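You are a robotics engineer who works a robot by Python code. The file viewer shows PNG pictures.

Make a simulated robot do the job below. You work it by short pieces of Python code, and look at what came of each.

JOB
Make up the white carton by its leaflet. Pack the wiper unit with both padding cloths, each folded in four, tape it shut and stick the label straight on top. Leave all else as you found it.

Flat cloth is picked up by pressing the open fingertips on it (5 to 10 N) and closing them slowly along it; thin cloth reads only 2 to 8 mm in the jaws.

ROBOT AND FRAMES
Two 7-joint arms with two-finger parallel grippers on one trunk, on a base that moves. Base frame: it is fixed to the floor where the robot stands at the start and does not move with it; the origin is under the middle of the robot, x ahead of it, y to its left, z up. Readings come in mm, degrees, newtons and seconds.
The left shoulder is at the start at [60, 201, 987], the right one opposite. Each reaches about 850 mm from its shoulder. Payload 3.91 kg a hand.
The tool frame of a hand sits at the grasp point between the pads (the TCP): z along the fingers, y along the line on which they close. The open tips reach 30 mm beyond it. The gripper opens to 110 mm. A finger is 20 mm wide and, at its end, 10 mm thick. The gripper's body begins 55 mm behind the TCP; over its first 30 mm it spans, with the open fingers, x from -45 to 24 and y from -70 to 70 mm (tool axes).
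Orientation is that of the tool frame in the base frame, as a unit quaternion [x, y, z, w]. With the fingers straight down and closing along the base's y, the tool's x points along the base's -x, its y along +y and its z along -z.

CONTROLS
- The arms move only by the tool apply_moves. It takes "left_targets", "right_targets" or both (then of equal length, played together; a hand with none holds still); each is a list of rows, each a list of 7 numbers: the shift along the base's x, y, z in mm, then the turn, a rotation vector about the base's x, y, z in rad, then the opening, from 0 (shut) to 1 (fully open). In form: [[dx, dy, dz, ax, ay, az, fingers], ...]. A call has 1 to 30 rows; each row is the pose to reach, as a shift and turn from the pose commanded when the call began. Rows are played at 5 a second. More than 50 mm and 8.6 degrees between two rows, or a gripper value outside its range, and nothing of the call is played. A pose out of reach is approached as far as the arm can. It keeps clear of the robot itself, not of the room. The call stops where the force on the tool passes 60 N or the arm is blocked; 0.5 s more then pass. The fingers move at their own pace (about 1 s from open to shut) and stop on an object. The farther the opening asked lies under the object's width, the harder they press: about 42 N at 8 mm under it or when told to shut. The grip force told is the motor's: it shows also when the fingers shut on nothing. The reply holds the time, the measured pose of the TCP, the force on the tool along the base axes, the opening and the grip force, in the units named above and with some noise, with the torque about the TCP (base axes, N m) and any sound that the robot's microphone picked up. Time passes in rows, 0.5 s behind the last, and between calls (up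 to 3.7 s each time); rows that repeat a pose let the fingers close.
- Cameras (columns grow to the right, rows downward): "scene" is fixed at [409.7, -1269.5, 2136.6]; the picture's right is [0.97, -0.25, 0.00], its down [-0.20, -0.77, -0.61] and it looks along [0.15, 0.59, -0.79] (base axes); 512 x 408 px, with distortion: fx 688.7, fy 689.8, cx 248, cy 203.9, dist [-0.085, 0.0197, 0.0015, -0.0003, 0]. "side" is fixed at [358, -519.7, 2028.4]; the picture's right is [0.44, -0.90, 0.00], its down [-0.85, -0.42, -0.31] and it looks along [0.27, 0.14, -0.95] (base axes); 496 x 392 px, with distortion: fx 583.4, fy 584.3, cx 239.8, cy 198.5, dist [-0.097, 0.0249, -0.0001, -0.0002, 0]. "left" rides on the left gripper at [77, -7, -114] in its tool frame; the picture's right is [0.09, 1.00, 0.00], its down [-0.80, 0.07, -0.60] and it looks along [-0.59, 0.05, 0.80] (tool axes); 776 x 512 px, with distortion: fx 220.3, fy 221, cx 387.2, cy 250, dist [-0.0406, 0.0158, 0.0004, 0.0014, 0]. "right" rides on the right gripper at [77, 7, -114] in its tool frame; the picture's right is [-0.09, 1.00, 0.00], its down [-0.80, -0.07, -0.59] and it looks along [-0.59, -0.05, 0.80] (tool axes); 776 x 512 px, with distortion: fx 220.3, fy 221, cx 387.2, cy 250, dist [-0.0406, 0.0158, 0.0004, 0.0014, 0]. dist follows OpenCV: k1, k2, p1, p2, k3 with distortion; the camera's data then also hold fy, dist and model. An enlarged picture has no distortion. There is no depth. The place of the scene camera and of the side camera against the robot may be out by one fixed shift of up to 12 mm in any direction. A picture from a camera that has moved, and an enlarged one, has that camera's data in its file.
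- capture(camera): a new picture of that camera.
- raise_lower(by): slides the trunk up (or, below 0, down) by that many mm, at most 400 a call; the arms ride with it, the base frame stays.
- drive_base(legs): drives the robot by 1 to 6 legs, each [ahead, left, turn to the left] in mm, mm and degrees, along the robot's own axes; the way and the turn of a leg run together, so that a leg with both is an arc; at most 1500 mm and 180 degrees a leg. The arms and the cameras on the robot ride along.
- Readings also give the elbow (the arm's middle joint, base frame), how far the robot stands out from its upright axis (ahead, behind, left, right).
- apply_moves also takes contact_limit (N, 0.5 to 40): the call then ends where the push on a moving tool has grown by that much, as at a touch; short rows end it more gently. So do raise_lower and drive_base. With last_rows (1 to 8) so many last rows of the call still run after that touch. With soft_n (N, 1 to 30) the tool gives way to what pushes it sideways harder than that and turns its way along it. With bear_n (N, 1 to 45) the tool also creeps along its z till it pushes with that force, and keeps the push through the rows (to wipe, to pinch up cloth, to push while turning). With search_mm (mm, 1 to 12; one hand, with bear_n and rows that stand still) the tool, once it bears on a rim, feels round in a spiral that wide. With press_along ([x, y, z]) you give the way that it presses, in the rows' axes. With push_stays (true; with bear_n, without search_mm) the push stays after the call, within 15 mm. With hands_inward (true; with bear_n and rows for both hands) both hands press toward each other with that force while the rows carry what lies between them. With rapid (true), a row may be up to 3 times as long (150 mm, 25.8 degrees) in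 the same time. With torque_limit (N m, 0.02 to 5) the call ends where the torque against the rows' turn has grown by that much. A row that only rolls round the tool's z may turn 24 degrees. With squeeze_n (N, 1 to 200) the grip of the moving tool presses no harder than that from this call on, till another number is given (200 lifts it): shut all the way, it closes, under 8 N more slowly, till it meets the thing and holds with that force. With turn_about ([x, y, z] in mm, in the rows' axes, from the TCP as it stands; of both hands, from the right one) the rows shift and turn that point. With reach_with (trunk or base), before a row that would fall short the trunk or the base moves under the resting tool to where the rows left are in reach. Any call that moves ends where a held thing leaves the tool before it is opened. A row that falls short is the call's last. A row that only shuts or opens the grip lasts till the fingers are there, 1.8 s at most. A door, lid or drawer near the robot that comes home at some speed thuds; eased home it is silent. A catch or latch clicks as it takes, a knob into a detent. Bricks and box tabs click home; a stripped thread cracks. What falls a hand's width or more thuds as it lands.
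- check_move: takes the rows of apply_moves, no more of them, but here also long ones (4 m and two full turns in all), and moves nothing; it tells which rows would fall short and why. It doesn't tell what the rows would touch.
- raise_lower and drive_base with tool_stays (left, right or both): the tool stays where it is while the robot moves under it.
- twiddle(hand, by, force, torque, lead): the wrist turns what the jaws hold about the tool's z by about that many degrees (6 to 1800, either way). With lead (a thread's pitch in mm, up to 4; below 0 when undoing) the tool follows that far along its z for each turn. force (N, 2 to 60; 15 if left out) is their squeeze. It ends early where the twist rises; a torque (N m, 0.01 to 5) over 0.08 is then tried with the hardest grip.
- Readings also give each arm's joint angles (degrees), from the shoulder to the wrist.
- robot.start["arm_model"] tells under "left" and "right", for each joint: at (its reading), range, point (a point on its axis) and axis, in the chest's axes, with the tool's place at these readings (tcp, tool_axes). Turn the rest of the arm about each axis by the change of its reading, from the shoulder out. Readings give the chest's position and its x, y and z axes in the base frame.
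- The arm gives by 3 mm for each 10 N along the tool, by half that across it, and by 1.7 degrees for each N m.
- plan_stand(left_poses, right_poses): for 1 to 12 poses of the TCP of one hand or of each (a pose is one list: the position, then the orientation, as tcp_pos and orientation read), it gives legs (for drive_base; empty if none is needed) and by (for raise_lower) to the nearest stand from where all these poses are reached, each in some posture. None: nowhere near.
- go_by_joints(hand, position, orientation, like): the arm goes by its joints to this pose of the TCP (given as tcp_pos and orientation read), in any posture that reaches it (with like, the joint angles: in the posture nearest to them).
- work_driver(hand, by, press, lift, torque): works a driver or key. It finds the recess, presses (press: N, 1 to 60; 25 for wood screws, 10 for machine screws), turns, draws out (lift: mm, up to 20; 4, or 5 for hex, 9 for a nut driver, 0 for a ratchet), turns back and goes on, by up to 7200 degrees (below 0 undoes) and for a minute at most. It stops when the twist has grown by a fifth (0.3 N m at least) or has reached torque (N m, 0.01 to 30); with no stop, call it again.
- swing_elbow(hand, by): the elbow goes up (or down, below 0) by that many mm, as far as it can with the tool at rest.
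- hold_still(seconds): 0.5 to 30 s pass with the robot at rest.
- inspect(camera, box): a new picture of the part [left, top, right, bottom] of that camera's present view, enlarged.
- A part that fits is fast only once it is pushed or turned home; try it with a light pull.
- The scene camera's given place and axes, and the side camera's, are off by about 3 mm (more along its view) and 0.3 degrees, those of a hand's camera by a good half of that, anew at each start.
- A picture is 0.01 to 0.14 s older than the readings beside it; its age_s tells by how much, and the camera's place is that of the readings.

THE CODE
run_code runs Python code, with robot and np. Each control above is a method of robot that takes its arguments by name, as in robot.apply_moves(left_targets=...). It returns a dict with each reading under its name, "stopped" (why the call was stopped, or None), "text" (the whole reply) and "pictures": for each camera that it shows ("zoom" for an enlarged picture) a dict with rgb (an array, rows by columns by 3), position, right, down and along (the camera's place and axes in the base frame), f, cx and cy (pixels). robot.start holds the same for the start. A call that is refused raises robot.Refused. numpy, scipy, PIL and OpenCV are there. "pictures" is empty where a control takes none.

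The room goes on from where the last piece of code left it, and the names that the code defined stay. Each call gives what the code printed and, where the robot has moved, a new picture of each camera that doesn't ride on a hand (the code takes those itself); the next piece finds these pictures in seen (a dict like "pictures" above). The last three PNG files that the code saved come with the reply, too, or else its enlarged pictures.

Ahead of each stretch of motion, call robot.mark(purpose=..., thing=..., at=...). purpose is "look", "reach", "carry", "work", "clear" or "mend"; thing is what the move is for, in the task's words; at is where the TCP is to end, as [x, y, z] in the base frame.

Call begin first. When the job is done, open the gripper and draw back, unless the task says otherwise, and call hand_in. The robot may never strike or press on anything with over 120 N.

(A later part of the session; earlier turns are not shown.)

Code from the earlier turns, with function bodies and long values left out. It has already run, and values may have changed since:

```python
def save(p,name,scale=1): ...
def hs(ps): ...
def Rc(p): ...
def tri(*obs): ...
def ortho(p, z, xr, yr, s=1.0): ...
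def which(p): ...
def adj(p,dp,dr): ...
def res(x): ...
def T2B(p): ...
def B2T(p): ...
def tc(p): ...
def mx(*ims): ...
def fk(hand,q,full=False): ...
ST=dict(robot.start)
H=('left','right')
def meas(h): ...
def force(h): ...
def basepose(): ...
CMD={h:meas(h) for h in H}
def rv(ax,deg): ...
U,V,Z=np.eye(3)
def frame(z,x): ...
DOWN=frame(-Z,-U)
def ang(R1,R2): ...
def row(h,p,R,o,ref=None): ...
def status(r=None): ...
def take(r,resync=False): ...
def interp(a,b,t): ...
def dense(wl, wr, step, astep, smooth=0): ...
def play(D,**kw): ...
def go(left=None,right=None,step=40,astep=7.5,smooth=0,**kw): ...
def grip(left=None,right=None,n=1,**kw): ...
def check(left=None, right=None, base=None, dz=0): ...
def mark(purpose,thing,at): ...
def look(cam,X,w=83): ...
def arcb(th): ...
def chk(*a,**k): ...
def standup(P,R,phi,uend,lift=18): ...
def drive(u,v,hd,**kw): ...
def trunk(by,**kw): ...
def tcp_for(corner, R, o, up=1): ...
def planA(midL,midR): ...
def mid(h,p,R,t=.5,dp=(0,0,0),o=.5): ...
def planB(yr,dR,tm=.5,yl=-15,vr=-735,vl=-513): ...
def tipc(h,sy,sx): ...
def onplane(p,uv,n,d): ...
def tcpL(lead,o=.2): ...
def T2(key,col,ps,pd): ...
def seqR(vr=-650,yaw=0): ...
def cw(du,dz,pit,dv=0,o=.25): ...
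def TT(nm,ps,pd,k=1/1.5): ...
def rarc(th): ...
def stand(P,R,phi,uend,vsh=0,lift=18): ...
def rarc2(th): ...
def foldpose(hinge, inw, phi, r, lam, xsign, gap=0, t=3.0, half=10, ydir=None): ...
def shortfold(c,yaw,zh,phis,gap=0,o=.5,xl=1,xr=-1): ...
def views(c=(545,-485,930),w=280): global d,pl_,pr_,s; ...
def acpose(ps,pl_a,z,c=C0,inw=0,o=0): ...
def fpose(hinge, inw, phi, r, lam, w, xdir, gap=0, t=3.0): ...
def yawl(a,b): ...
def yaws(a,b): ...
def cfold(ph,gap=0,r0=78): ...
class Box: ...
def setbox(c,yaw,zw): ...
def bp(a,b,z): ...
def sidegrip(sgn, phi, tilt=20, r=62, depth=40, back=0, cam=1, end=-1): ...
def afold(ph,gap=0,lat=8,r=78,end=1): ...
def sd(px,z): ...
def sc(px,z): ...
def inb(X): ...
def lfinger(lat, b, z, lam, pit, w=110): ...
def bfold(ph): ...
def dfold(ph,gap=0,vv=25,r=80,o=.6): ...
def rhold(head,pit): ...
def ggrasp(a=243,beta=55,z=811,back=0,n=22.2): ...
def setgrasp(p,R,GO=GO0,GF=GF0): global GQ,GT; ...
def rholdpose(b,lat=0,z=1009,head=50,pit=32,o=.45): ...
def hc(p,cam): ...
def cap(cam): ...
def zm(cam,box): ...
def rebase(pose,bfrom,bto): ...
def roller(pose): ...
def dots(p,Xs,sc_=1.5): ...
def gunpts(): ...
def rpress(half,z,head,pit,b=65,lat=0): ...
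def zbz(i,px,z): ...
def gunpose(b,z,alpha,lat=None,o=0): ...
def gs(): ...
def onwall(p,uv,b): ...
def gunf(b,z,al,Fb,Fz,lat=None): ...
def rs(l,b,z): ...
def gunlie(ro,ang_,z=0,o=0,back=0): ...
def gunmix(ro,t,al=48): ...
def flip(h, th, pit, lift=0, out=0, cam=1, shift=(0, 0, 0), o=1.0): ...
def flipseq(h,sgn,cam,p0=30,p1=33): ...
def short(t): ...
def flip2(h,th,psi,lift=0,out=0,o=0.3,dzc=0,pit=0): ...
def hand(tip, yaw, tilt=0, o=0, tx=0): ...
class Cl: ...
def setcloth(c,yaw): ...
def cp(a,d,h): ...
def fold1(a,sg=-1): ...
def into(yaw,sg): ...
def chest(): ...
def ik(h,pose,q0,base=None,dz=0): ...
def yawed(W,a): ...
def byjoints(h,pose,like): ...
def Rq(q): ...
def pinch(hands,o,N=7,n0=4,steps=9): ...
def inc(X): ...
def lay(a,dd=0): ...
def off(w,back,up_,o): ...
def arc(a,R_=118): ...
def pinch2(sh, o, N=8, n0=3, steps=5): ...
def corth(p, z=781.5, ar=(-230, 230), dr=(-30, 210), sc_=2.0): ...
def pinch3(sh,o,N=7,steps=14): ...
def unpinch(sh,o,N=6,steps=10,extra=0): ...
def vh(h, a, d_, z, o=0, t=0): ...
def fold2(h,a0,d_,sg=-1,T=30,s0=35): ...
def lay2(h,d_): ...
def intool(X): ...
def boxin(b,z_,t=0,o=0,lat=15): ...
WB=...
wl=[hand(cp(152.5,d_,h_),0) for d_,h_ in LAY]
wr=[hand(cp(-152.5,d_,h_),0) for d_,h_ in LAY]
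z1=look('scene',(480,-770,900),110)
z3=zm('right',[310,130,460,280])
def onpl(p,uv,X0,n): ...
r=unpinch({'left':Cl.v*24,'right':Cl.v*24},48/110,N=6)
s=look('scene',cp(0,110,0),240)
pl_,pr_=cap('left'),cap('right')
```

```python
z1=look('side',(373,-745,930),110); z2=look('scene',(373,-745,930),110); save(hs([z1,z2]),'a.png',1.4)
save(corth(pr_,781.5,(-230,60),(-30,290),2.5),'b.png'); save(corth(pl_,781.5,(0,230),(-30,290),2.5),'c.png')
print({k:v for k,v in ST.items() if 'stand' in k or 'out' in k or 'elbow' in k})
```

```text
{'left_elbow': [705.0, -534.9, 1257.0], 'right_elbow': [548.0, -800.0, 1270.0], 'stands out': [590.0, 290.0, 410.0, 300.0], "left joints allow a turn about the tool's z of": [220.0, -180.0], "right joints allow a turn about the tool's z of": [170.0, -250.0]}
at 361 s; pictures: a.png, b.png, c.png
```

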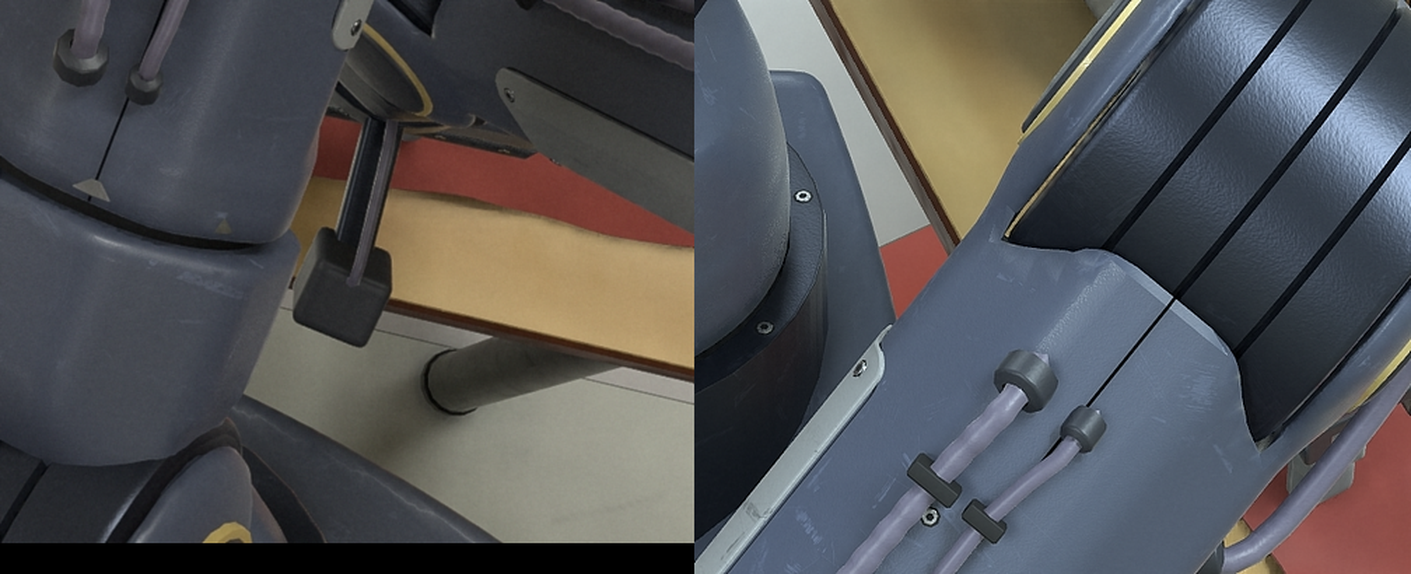

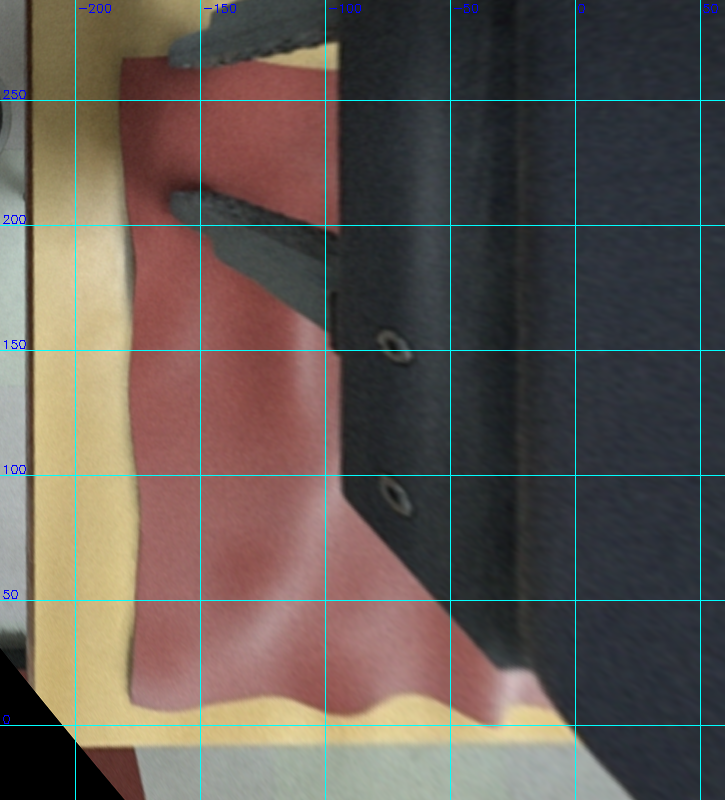

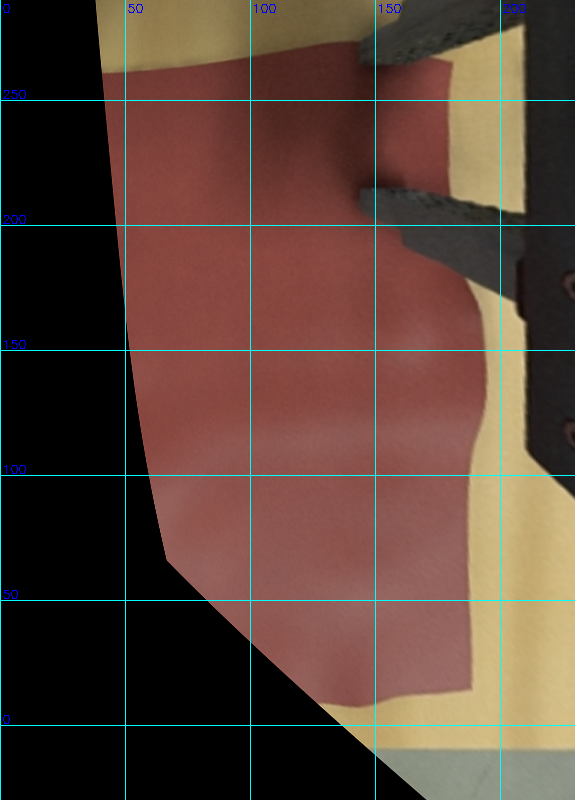

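```python
AL,AR=160,-150; DL,DR=156,151.5; O48=48/110
FF=[(172,60,0),(180,140,0),(165,118,5),(125,75,14),(85,38,22),(48,15,28)]
wl=[hand(cp(AL+2,d_,h_),0,t_) for d_,h_,t_ in FF]; wr=[hand(cp(AR-2,d_,h_),0,t_) for d_,h_,t_ in FF]
print(chk(wl,wr))
mark('mend','red padding cloth',hand(cp(AL,DL,0),0)[0])
r=go([hand(cp(153,238,12),0,0,O48),hand(cp(AL,190,22),0,0,O48),hand(cp(AL,DL,14),0,0,O48)],
     [hand(cp(-152,234,12),0,0,O48),hand(cp(AR,188,22),0,0,O48),hand(cp(AR,DR,14),0,0,O48)],step=25)
status()
pl_,pr_=cap('left'),cap('right')
save(hs([corth(pr_,781.5,(-230,-60),(-30,290),2.5),corth(pl_,781.5,(60,230),(-30,290),2.5)]),'b.png')
s=look('scene',cp(0,110,0),240); save(corth(s,781.5,(-230,230),(-30,290)),'a.png')
```

```text
left hand would fall short: row 6 (row 6: joint 4 at its end (1 is at the shoulder); short by 4.0 mm and 0.0 degrees; no clear posture reaches the last pose from here; it does with the base 100.0 mm ahead and 0.0 to the left; it does with the tool turned by [-29.0, -7.0, 0.0] degrees about the base axes; with reach_with the robot looks for a place from which the rows are in reach)
>> None | left joints allow a turn about the tool's z of: [220.0, -170.0] / right joints allow a turn about the tool's z of: [190.0, -240.0]
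left: p[ 762.4 -828.3  824.1] z[-0.01, 0.0, -1.0] x[-1.0, -0.01, 0.01] w 47.6 g 0.2 F[-0.4  0.3  0.1] M[-0.02, -0.06, -0.01] q[2, 63, -16, 69, -8, 46, 26] err [-0.6  0.7  0.6] 0.5
right: p[ 451.5 -832.8  824.3] z[-0.0, 0.0, -1.0] x[-1.0, -0.0, 0.0] w 47.8 g 0.0 F[0.4 0.4 0. ] M[-0.05, 0.04, 0.0] q[-44, 69, 4, 100, -36, 32, 51] err [-1.5  0.7  0.8] 0.2
base [ 119.  -781.7  -29.6] chest z 1107.7 t 363.1
at 363 s; pictures: scene, side, b.png, a.png
```

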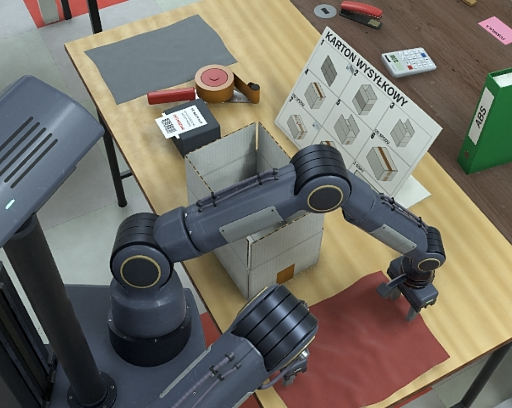

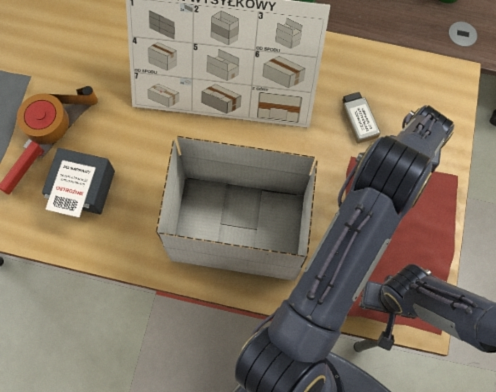

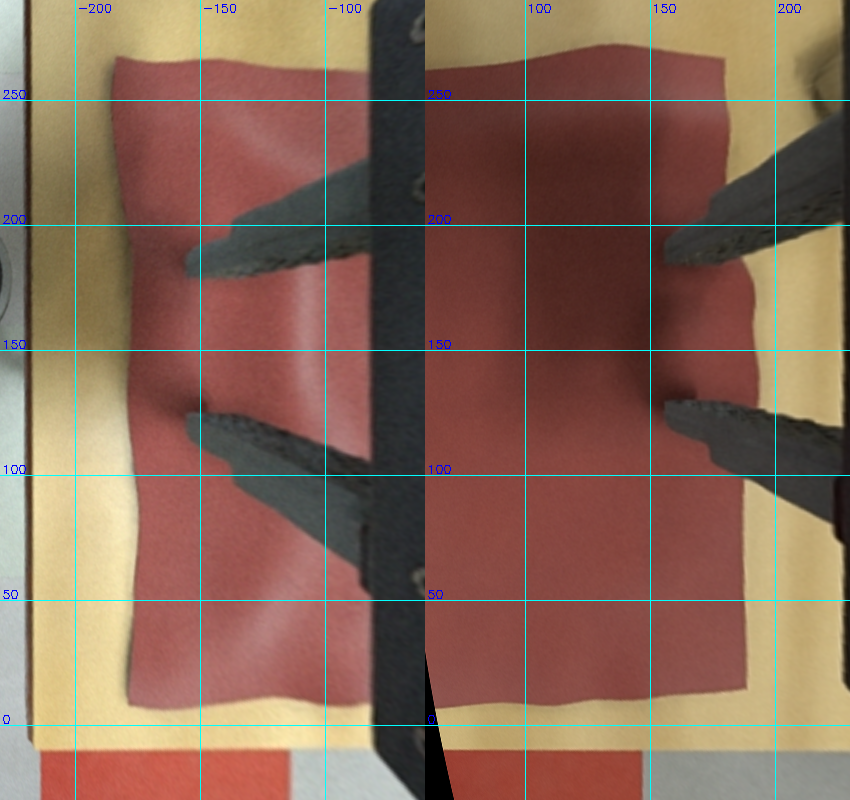

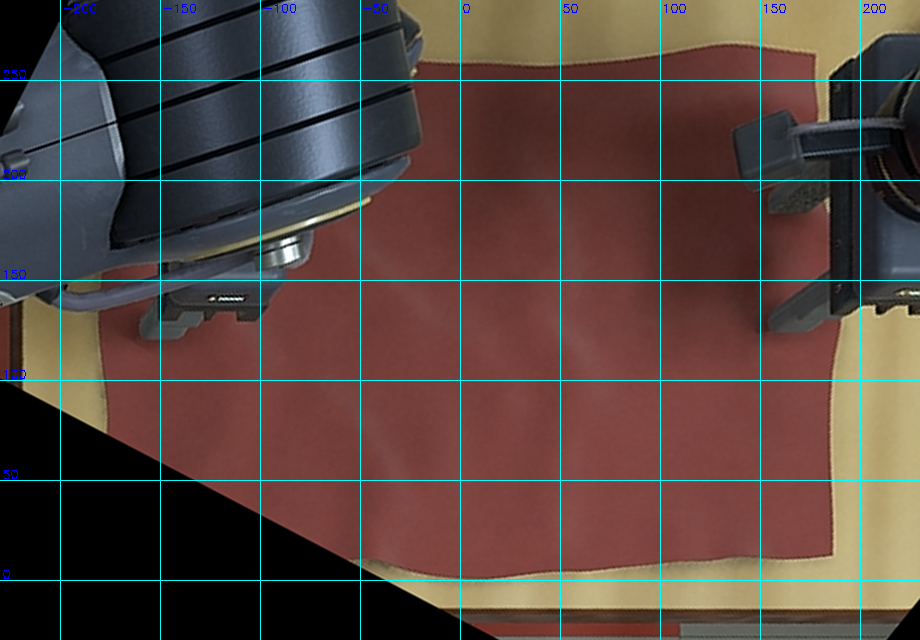

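```python
r=go([hand(cp(AL,DL-0.5,-0.7),0,0,O48)],[hand(cp(AR+1,DR-0.5,0.4),0,0,O48)],step=8)
r=pinch(H,O48,7,n0=2,steps=10)
for h in H: CMD[h]=(meas(h)[0]-0.42*force(h)[2]*Z,DOWN)
status()
pl_,pr_=cap('left'),cap('right'); save(hs([pl_,pr_]),'c.png')
s=look('scene',cp(0,110,0),240); save(s,'a.png',2)
FF=[(172,60,0,-3),(182,140,0,-10),(168,118,5,-12),(130,75,14,-12),(92,38,21,-12),(56,15,26,-12)]
wl=[hand(cp(AL+1.5+da,d_,h_),0,t_) for d_,h_,t_,da in FF]; wr=[hand(cp(AR-0.5+da,d_-4,h_),0,t_) for d_,h_,t_,da in FF]
print(chk(wl,wr))
```

```text
>> None | left joints allow a turn about the tool's z of: [220.0, -180.0] / right joints allow a turn about the tool's z of: [190.0, -240.0]
>> None | left joints allow a turn about the tool's z of: [220.0, -180.0] / right joints allow a turn about the tool's z of: [190.0, -240.0]
left: p[ 762.5 -828.5  811.5] z[0.0, 0.0, -1.0] x[-1.0, -0.01, -0.0] w 2.3 g 42.1 F[0.3 1.  7.6] M[0.01, -0.0, -0.01] q[3, 65, -16, 68, -8, 45, 26] err [0.  0.  3.2] 0.5
right: p[ 452.9 -832.3  812. ] z[0.0, -0.0, -1.0] x[-1.0, 0.0, -0.0] w 2.1 g 42.1 F[0.4 0.3 7.1] M[-0.08, 0.1, 0.01] q[-44, 71, 4, 99, -36, 30, 51] err [0. 0. 3.] 0.1
base [ 119.  -781.7  -29.6] chest z 1107.8 t 370.5
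every row is in reach
at 371 s; pictures: scene, side, c.png, a.png
```

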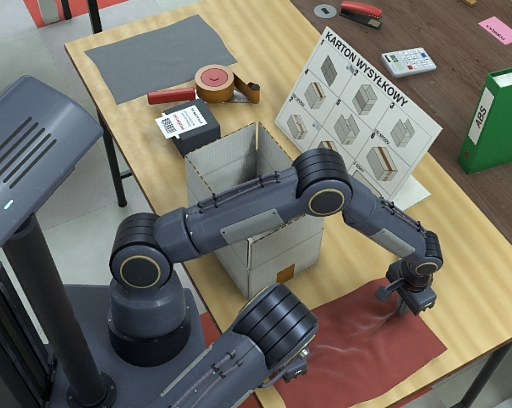

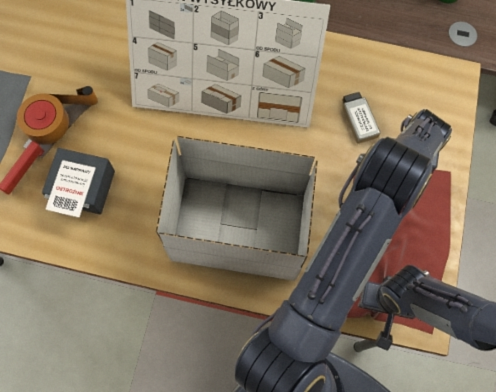

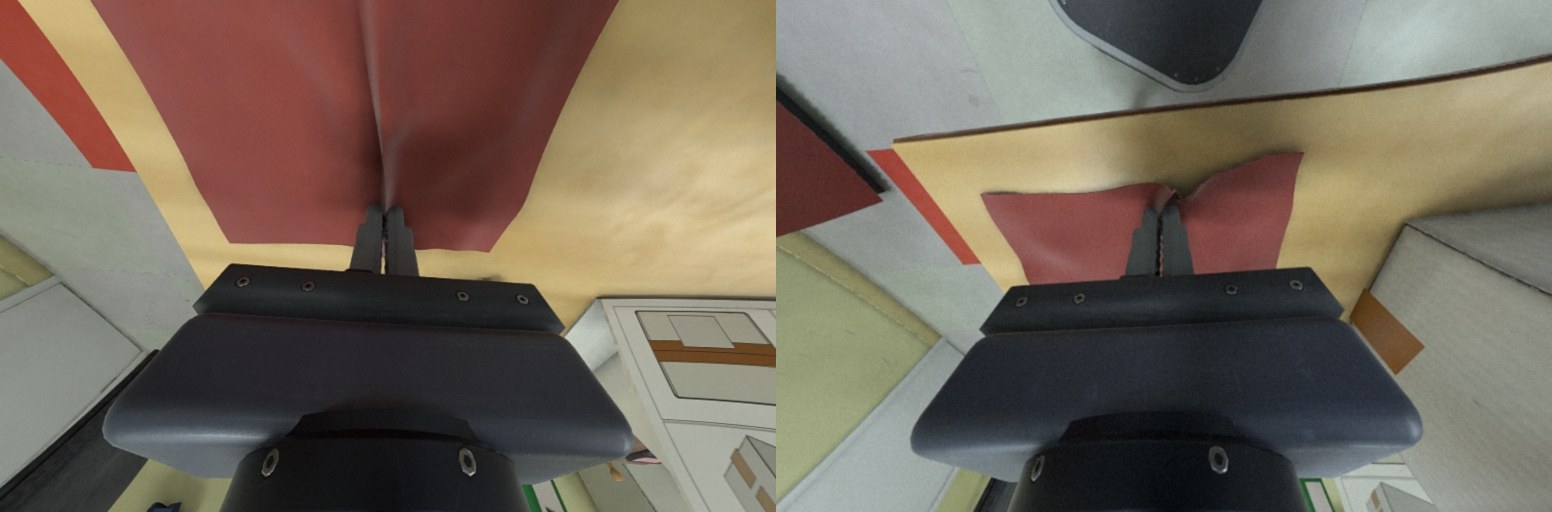

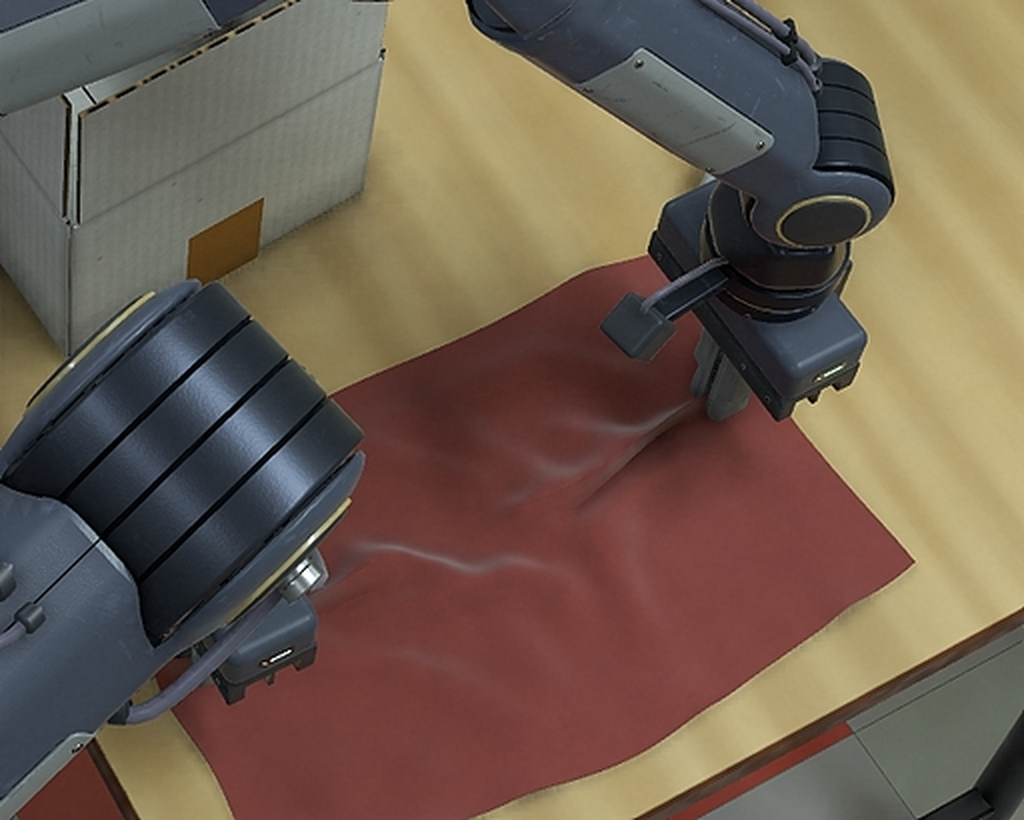

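```python
mark('work','red padding cloth (fold in half)',hand(cp(AL-8,56,15),0,26)[0])
r=go([hand(cp(AL-1,166,40),0),hand(cp(AL-6,182,140),0)],[hand(cp(AR-5,162,40),0),hand(cp(AR-14,178,140),0)],step=25,smooth=1)
status()
pl_,pr_=cap('left'),cap('right'); save(hs([pl_,pr_]),'c.png')
s=look('scene',cp(0,150,60),240); save(s,'a.png',2)
```

```text
>> None | left joints allow a turn about the tool's z of: [220.0, -170.0] / right joints allow a turn about the tool's z of: [180.0, -250.0]
left: p[ 756.2 -803.1  950.3] z[0.0, 0.0, -1.0] x[-1.0, -0.01, -0.0] w 2.3 g 41.1 F[-0.5 -0.2 -0.4] M[0.03, -0.07, -0.01] q[-2, 47, -17, 74, -9, 57, 25] err [-0.8 -0.1  0.8] 0.5
right: p[ 438.9 -807.7  950. ] z[-0.0, -0.0, -1.0] x[-1.0, 0.0, 0.0] w 2.1 g 42.1 F[ 0.1  0.1 -0.6] M[-0.02, 0.0, 0.0] q[-47, 53, 11, 101, -28, 48, 49] err [-0.1 -0.7  0.5] 0.2
base [ 119.  -781.6  -29.6] chest z 1107.6 t 372.2
at 374 s; pictures: scene, side, c.png, a.png
```

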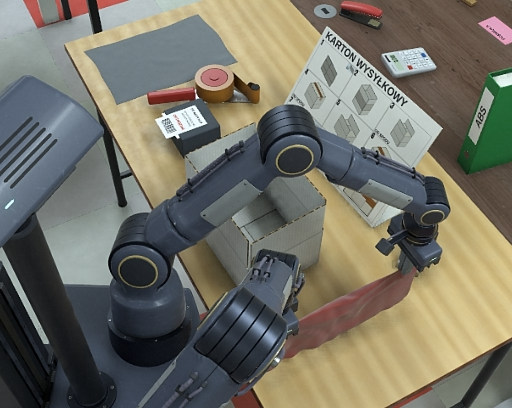

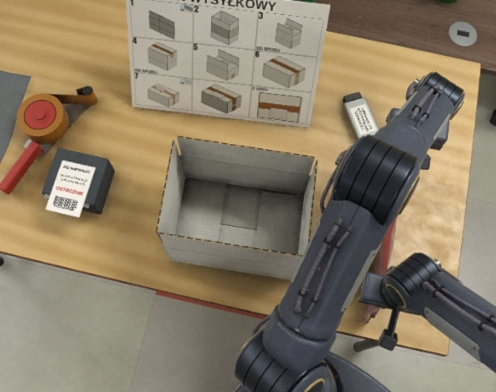

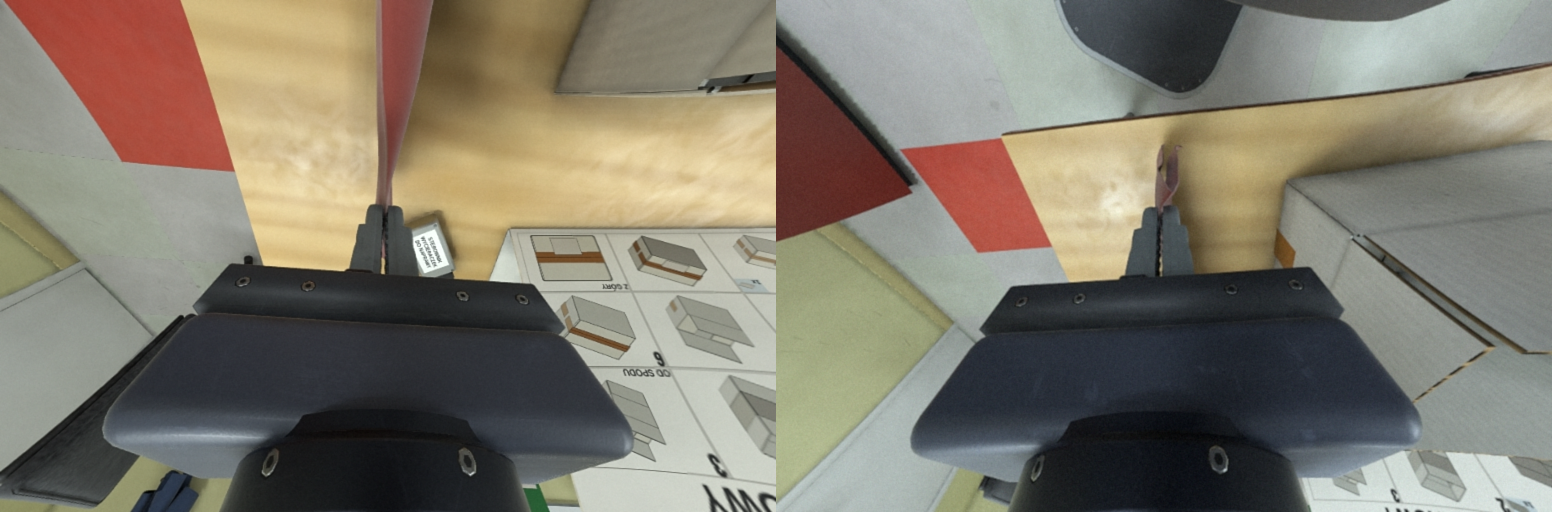

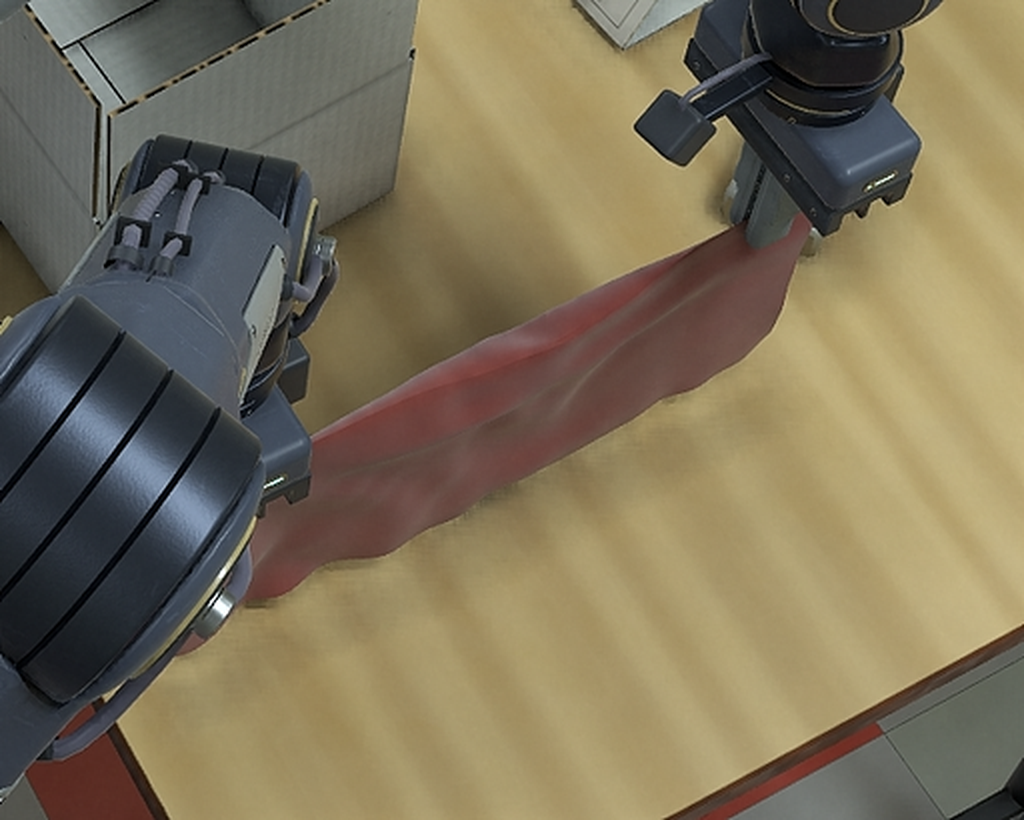

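```python
FF=[(172,122,4),(130,75,14),(92,38,21),(56,15,26)]
wl=[hand(cp(152,d_,h_),0,t_) for d_,h_,t_ in FF]; wr=[hand(cp(-170,d_-4,h_),0,t_) for d_,h_,t_ in FF]
print(chk(wl,wr))
r=go(wl,wr,step=25,astep=5,smooth=1)
status()
pl_,pr_=cap('left'),cap('right'); save(hs([pl_,pr_]),'c.png')
s=look('scene',cp(0,110,0),240); save(s,'a.png',2); save(corth(s,781.5,(-230,230),(-30,290)),'b.png')
```

```text
every row is in reach
>> None | left joints allow a turn about the tool's z of: [220.0, -130.0] / right joints allow a turn about the tool's z of: [240.0, -210.0]
left: p[ 754.5 -942.2  822. ] z[-0.0, 0.45, -0.89] x[-1.0, -0.0, 0.0] w 2.3 g 42.6 F[-0.7  0.1  0.6] M[-0.05, -0.04, -0.02] q[-11, 91, -24, 24, -16, 86, 43] err [-0.5 -0.   0.5] 0.6
right: p[ 432.5 -947.8  821.6] z[-0.01, 0.44, -0.9] x[-1.0, 0.0, 0.01] w 2.1 g 41.8 F[0.7 0.5 0. ] M[-0.1, 0.06, 0.05] q[1, 63, 20, 108, -31, 25, 13] err [-0.5 -1.7  0.1] 0.4
base [ 119.  -781.7  -29.6] chest z 1107.7 t 376.8
at 377 s; pictures: scene, side, c.png, a.png, b.png
```

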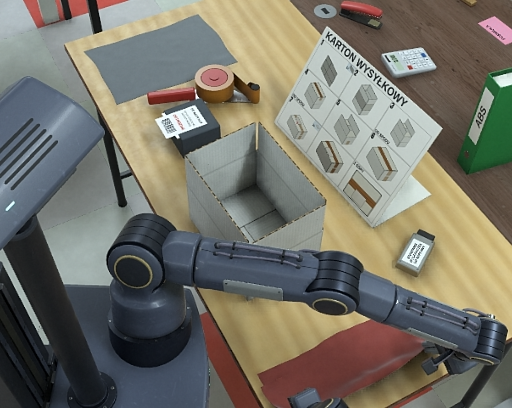

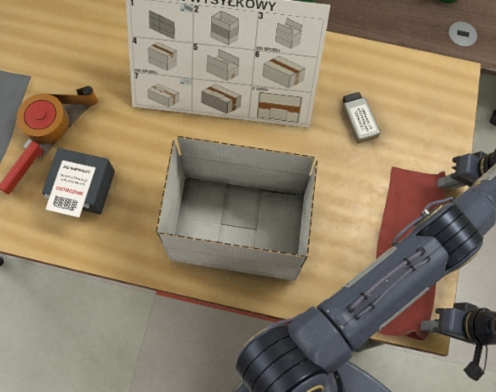

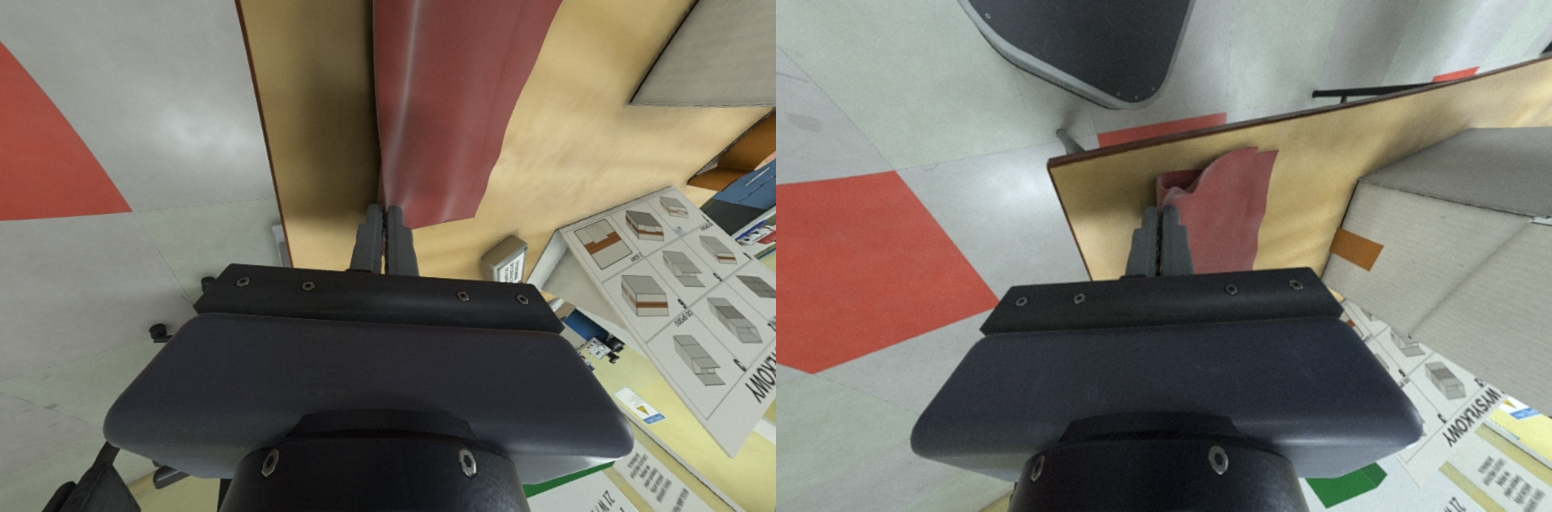

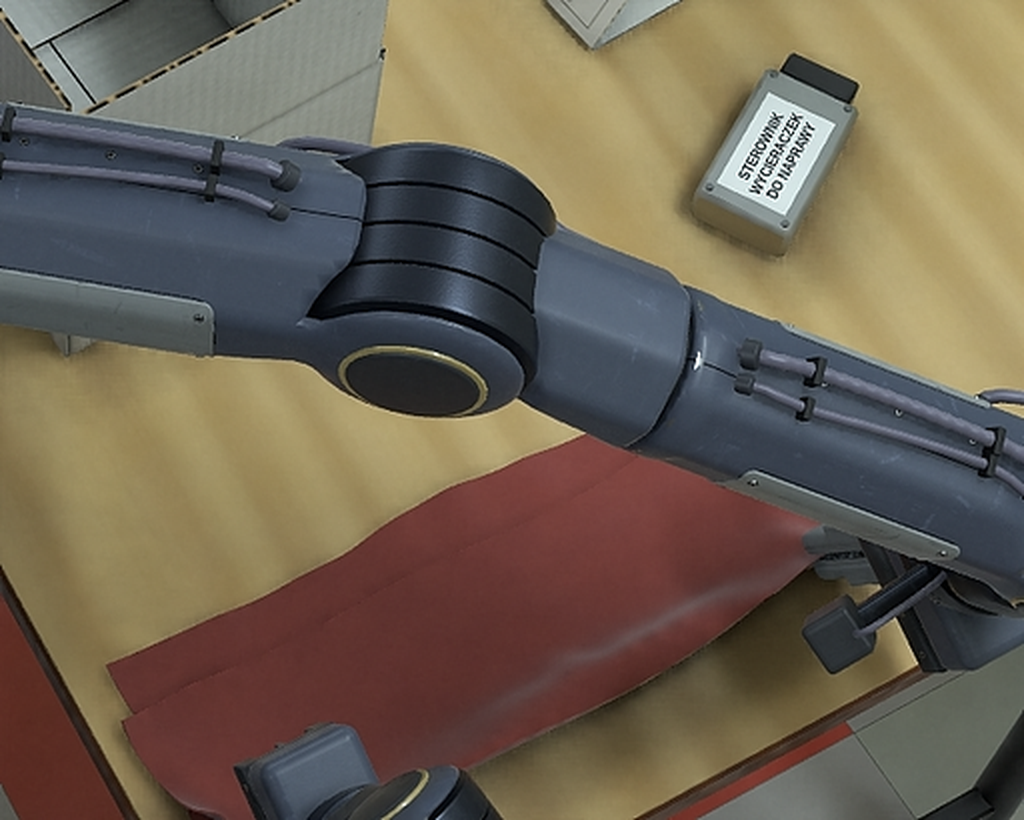

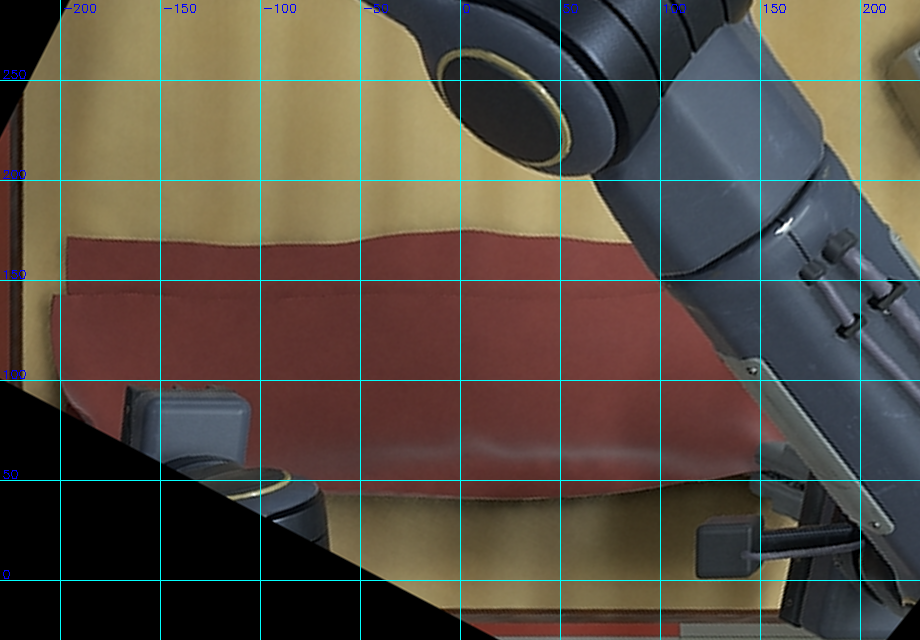

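```python
o1=26/110
L0=hand(cp(152,56,15),0,26,o1); R0=hand(cp(-170,52,15),0,26,o1)
wl=[L0,hand(cp(150,46,28),0,24,o1),hand(cp(146,44,60),0,18,.3),hand(cp(90,70,95),-35,6,.4),hand(cp(10,92,75),-85,0,O48)]
wr=[R0,hand(cp(-170,40,28),0,26,o1),hand(cp(-170,30,60),0,24,.3),hand(cp(-190,-10,130),0,15,.3),hand(cp(-220,-70,220),0,5,.3)]
print(chk(wl,wr))
```

```text
every row is in reach
at 377 s; pictures: scene, side
```

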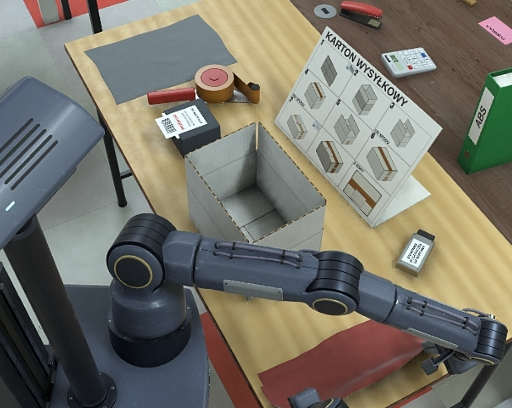

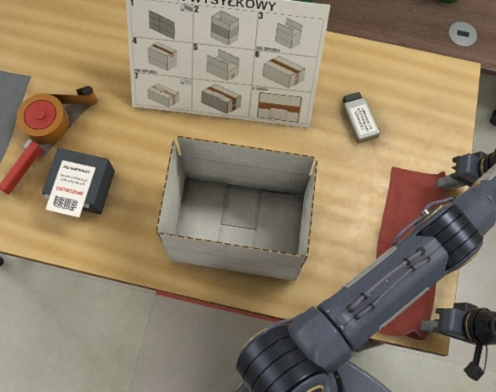

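```python
wr=[R0,hand(cp(-170,40,28),0,26,o1),hand(cp(-170,30,60),0,24,.3),hand(cp(-185,10,140),0,15,.3),hand(cp(-200,-5,230),0,5,.3)]
mark('clear','red padding cloth',wl[2][0])
r=go(wl[:1],wr[:1])
r=go(wl[1:3],wr[1:3],step=15,smooth=1)
mark('reach','red padding cloth (second fold)',hand(cp(-10,90,0),-90)[0])
r=go(wl[3:],wr[3:],step=35,smooth=1)
status()
pl_=cap('left'); s=look('scene',cp(0,110,0),240); save(s,'a.png',2); save(corth(s,781.5,(-230,230),(-30,220)),'b.png'); save(corth(pl_,781.5,(-230,230),(-30,220)),'c.png')
```

```text
>> None | left joints allow a turn about the tool's z of: [220.0, -130.0] / right joints allow a turn about the tool's z of: [240.0, -210.0]
>> None | left joints allow a turn about the tool's z of: [220.0, -140.0] / right joints allow a turn about the tool's z of: [240.0, -210.0]
>> None | left joints allow a turn about the tool's z of: [170.0, -260.0] / right joints allow a turn about the tool's z of: [230.0, -230.0]
left: p[ 611.6 -893.   885.8] z[0.01, 0.0, -1.0] x[-0.09, 1.0, -0.0] w 46.7 g 0.2 F[-0.2  0.   0.2] M[0.01, -0.02, -0.01] q[-7, 48, -1, 98, -31, 40, -24] err [-1.4  0.   1.3] 0.6
right: p[ 402.8 -993.3 1039.8] z[-0.01, 0.09, -1.0] x[-1.0, 0.01, 0.01] w 33.1 g 0.1 F[0.5 0.1 0. ] M[-0.01, 0.04, 0.01] q[-11, 27, 26, 112, -27, 58, 24] err [-0.2 -0.7  0.4] 0.6
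base [ 119.  -781.6  -29.6] chest z 1107.9 t 382.7
at 383 s; pictures: scene, side, a.png, b.png, c.png
```

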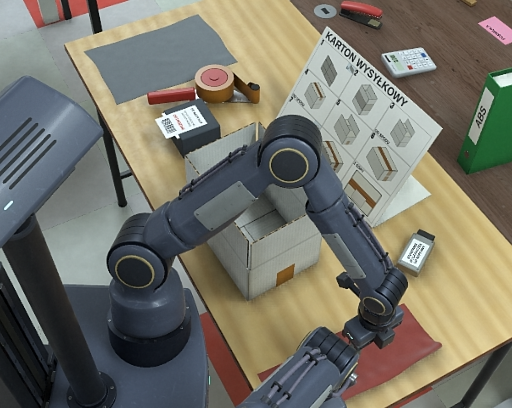

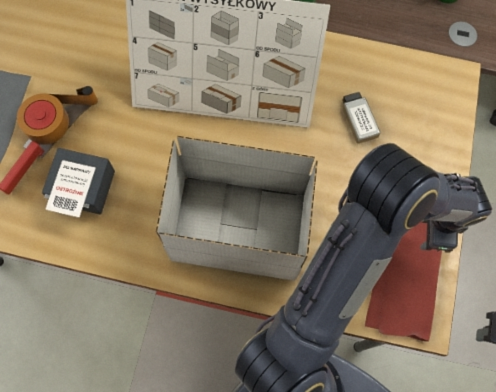

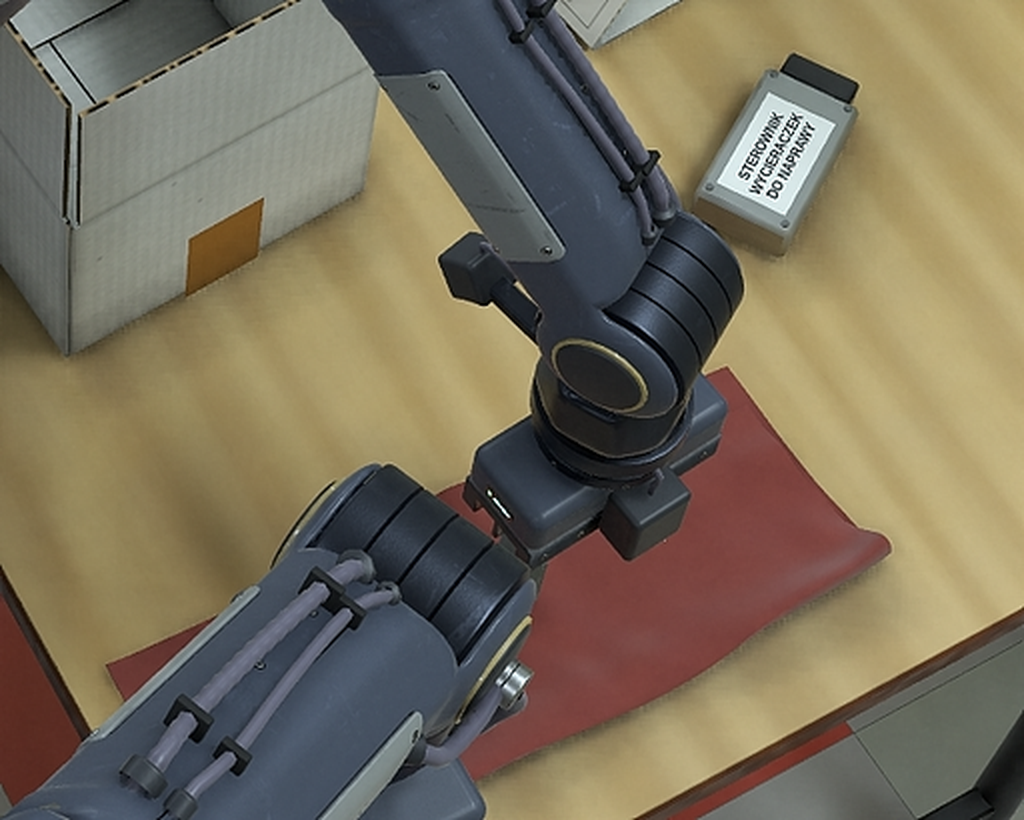

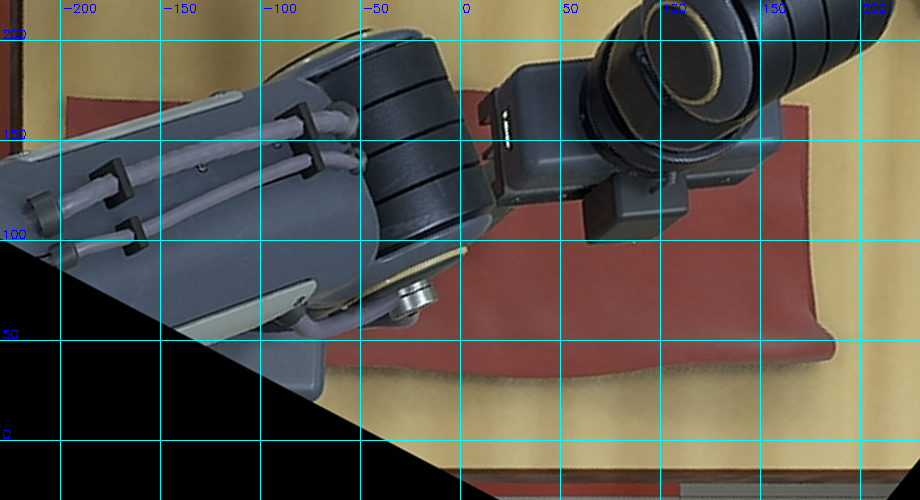

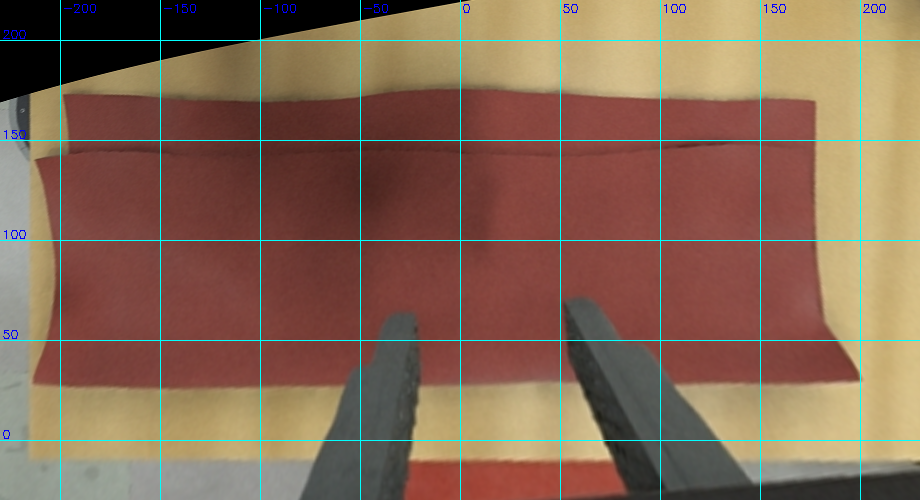

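```python
print([(inb(w[0]+30*w[1][:,2]).round(0).tolist()) for w in WB])
r=go([hand(cp(3,95,20),-90,0,O48)],step=25)
r=go([hand(cp(3,95,2.0),-90,0,O48)],step=9)
status()
r=pinch(['left'],O48,7,n0=2,steps=10)
CMD['left']=(meas('left')[0]-0.42*force('left')[2]*Z,hand((0,0,0),-90)[1])
status()
pl_=cap('left'); s=look('scene',cp(0,110,0),240); save(s,'a.png',2); save(pl_,'b.png'); save(corth(pl_,781.5,(-230,230),(-30,220)),'c.png')
```

```text
[[-71.0, -354.0, 840.0], [-69.0, -342.0, 980.0], [-56.0, -250.0, 1170.0], [15.0, 30.0, 1170.0], [15.0, 45.0, 1060.0], [15.0, 92.0, 930.0], [15.0, 60.0, 872.0], [15.0, 20.0, 825.0], [15.0, -17.0, 798.0], [15.0, -49.0, 792.0], [15.0, -40.0, 1050.0]]
>> None | left joints allow a turn about the tool's z of: [170.0, -260.0]
>> None | left joints allow a turn about the tool's z of: [170.0, -250.0]
left: p[ 605.5 -890.2  812.3] z[0.0, 0.0, -1.0] x[-0.0, 1.0, 0.0] w 46.7 g 0.2 F[-0.8  0.6  2.2] M[-0.02, 0.06, 0.0] q[-5, 58, -3, 97, -35, 31, -26] err [-0.5 -0.2  0.8] 0.3
right: p[ 402.8 -993.1 1039.6] z[-0.01, 0.09, -1.0] x[-1.0, 0.0, 0.01] w 33.1 g 0.1 F[ 0.5  0.4 -0.4] M[-0.05, 0.06, 0.0] q[-11, 27, 26, 112, -27, 58, 24] err [-0.2 -0.5  0.2] 0.5
base [ 119.  -781.6  -29.6] chest z 1107.9 t 385.1
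>> None | left joints allow a turn about the tool's z of: [170.0, -250.0]
left: p[ 605.9 -891.2  812.2] z[0.01, 0.01, -1.0] x[-0.01, 1.0, 0.01] w 4.4 g 8.0 F[ 0.2 -0.1  6.3] M[0.06, -0.09, 0.01] q[-6, 58, -4, 97, -35, 31, -25] err [0.  0.  2.6] 0.8
right: p[ 402.7 -993.2 1039.6] z[-0.01, 0.09, -1.0] x[-1.0, 0.0, 0.01] w 33.1 g 0.1 F[ 0.5  0.4 -0.2] M[-0.05, 0.06, 0.0] q[-11, 27, 26, 112, -27, 58, 24] err [0. 0. 0.] 0.0
base [ 119.  -781.6  -29.6] chest z 1107.9 t 393.0
at 393 s; pictures: scene, side, a.png, b.png, c.png
```

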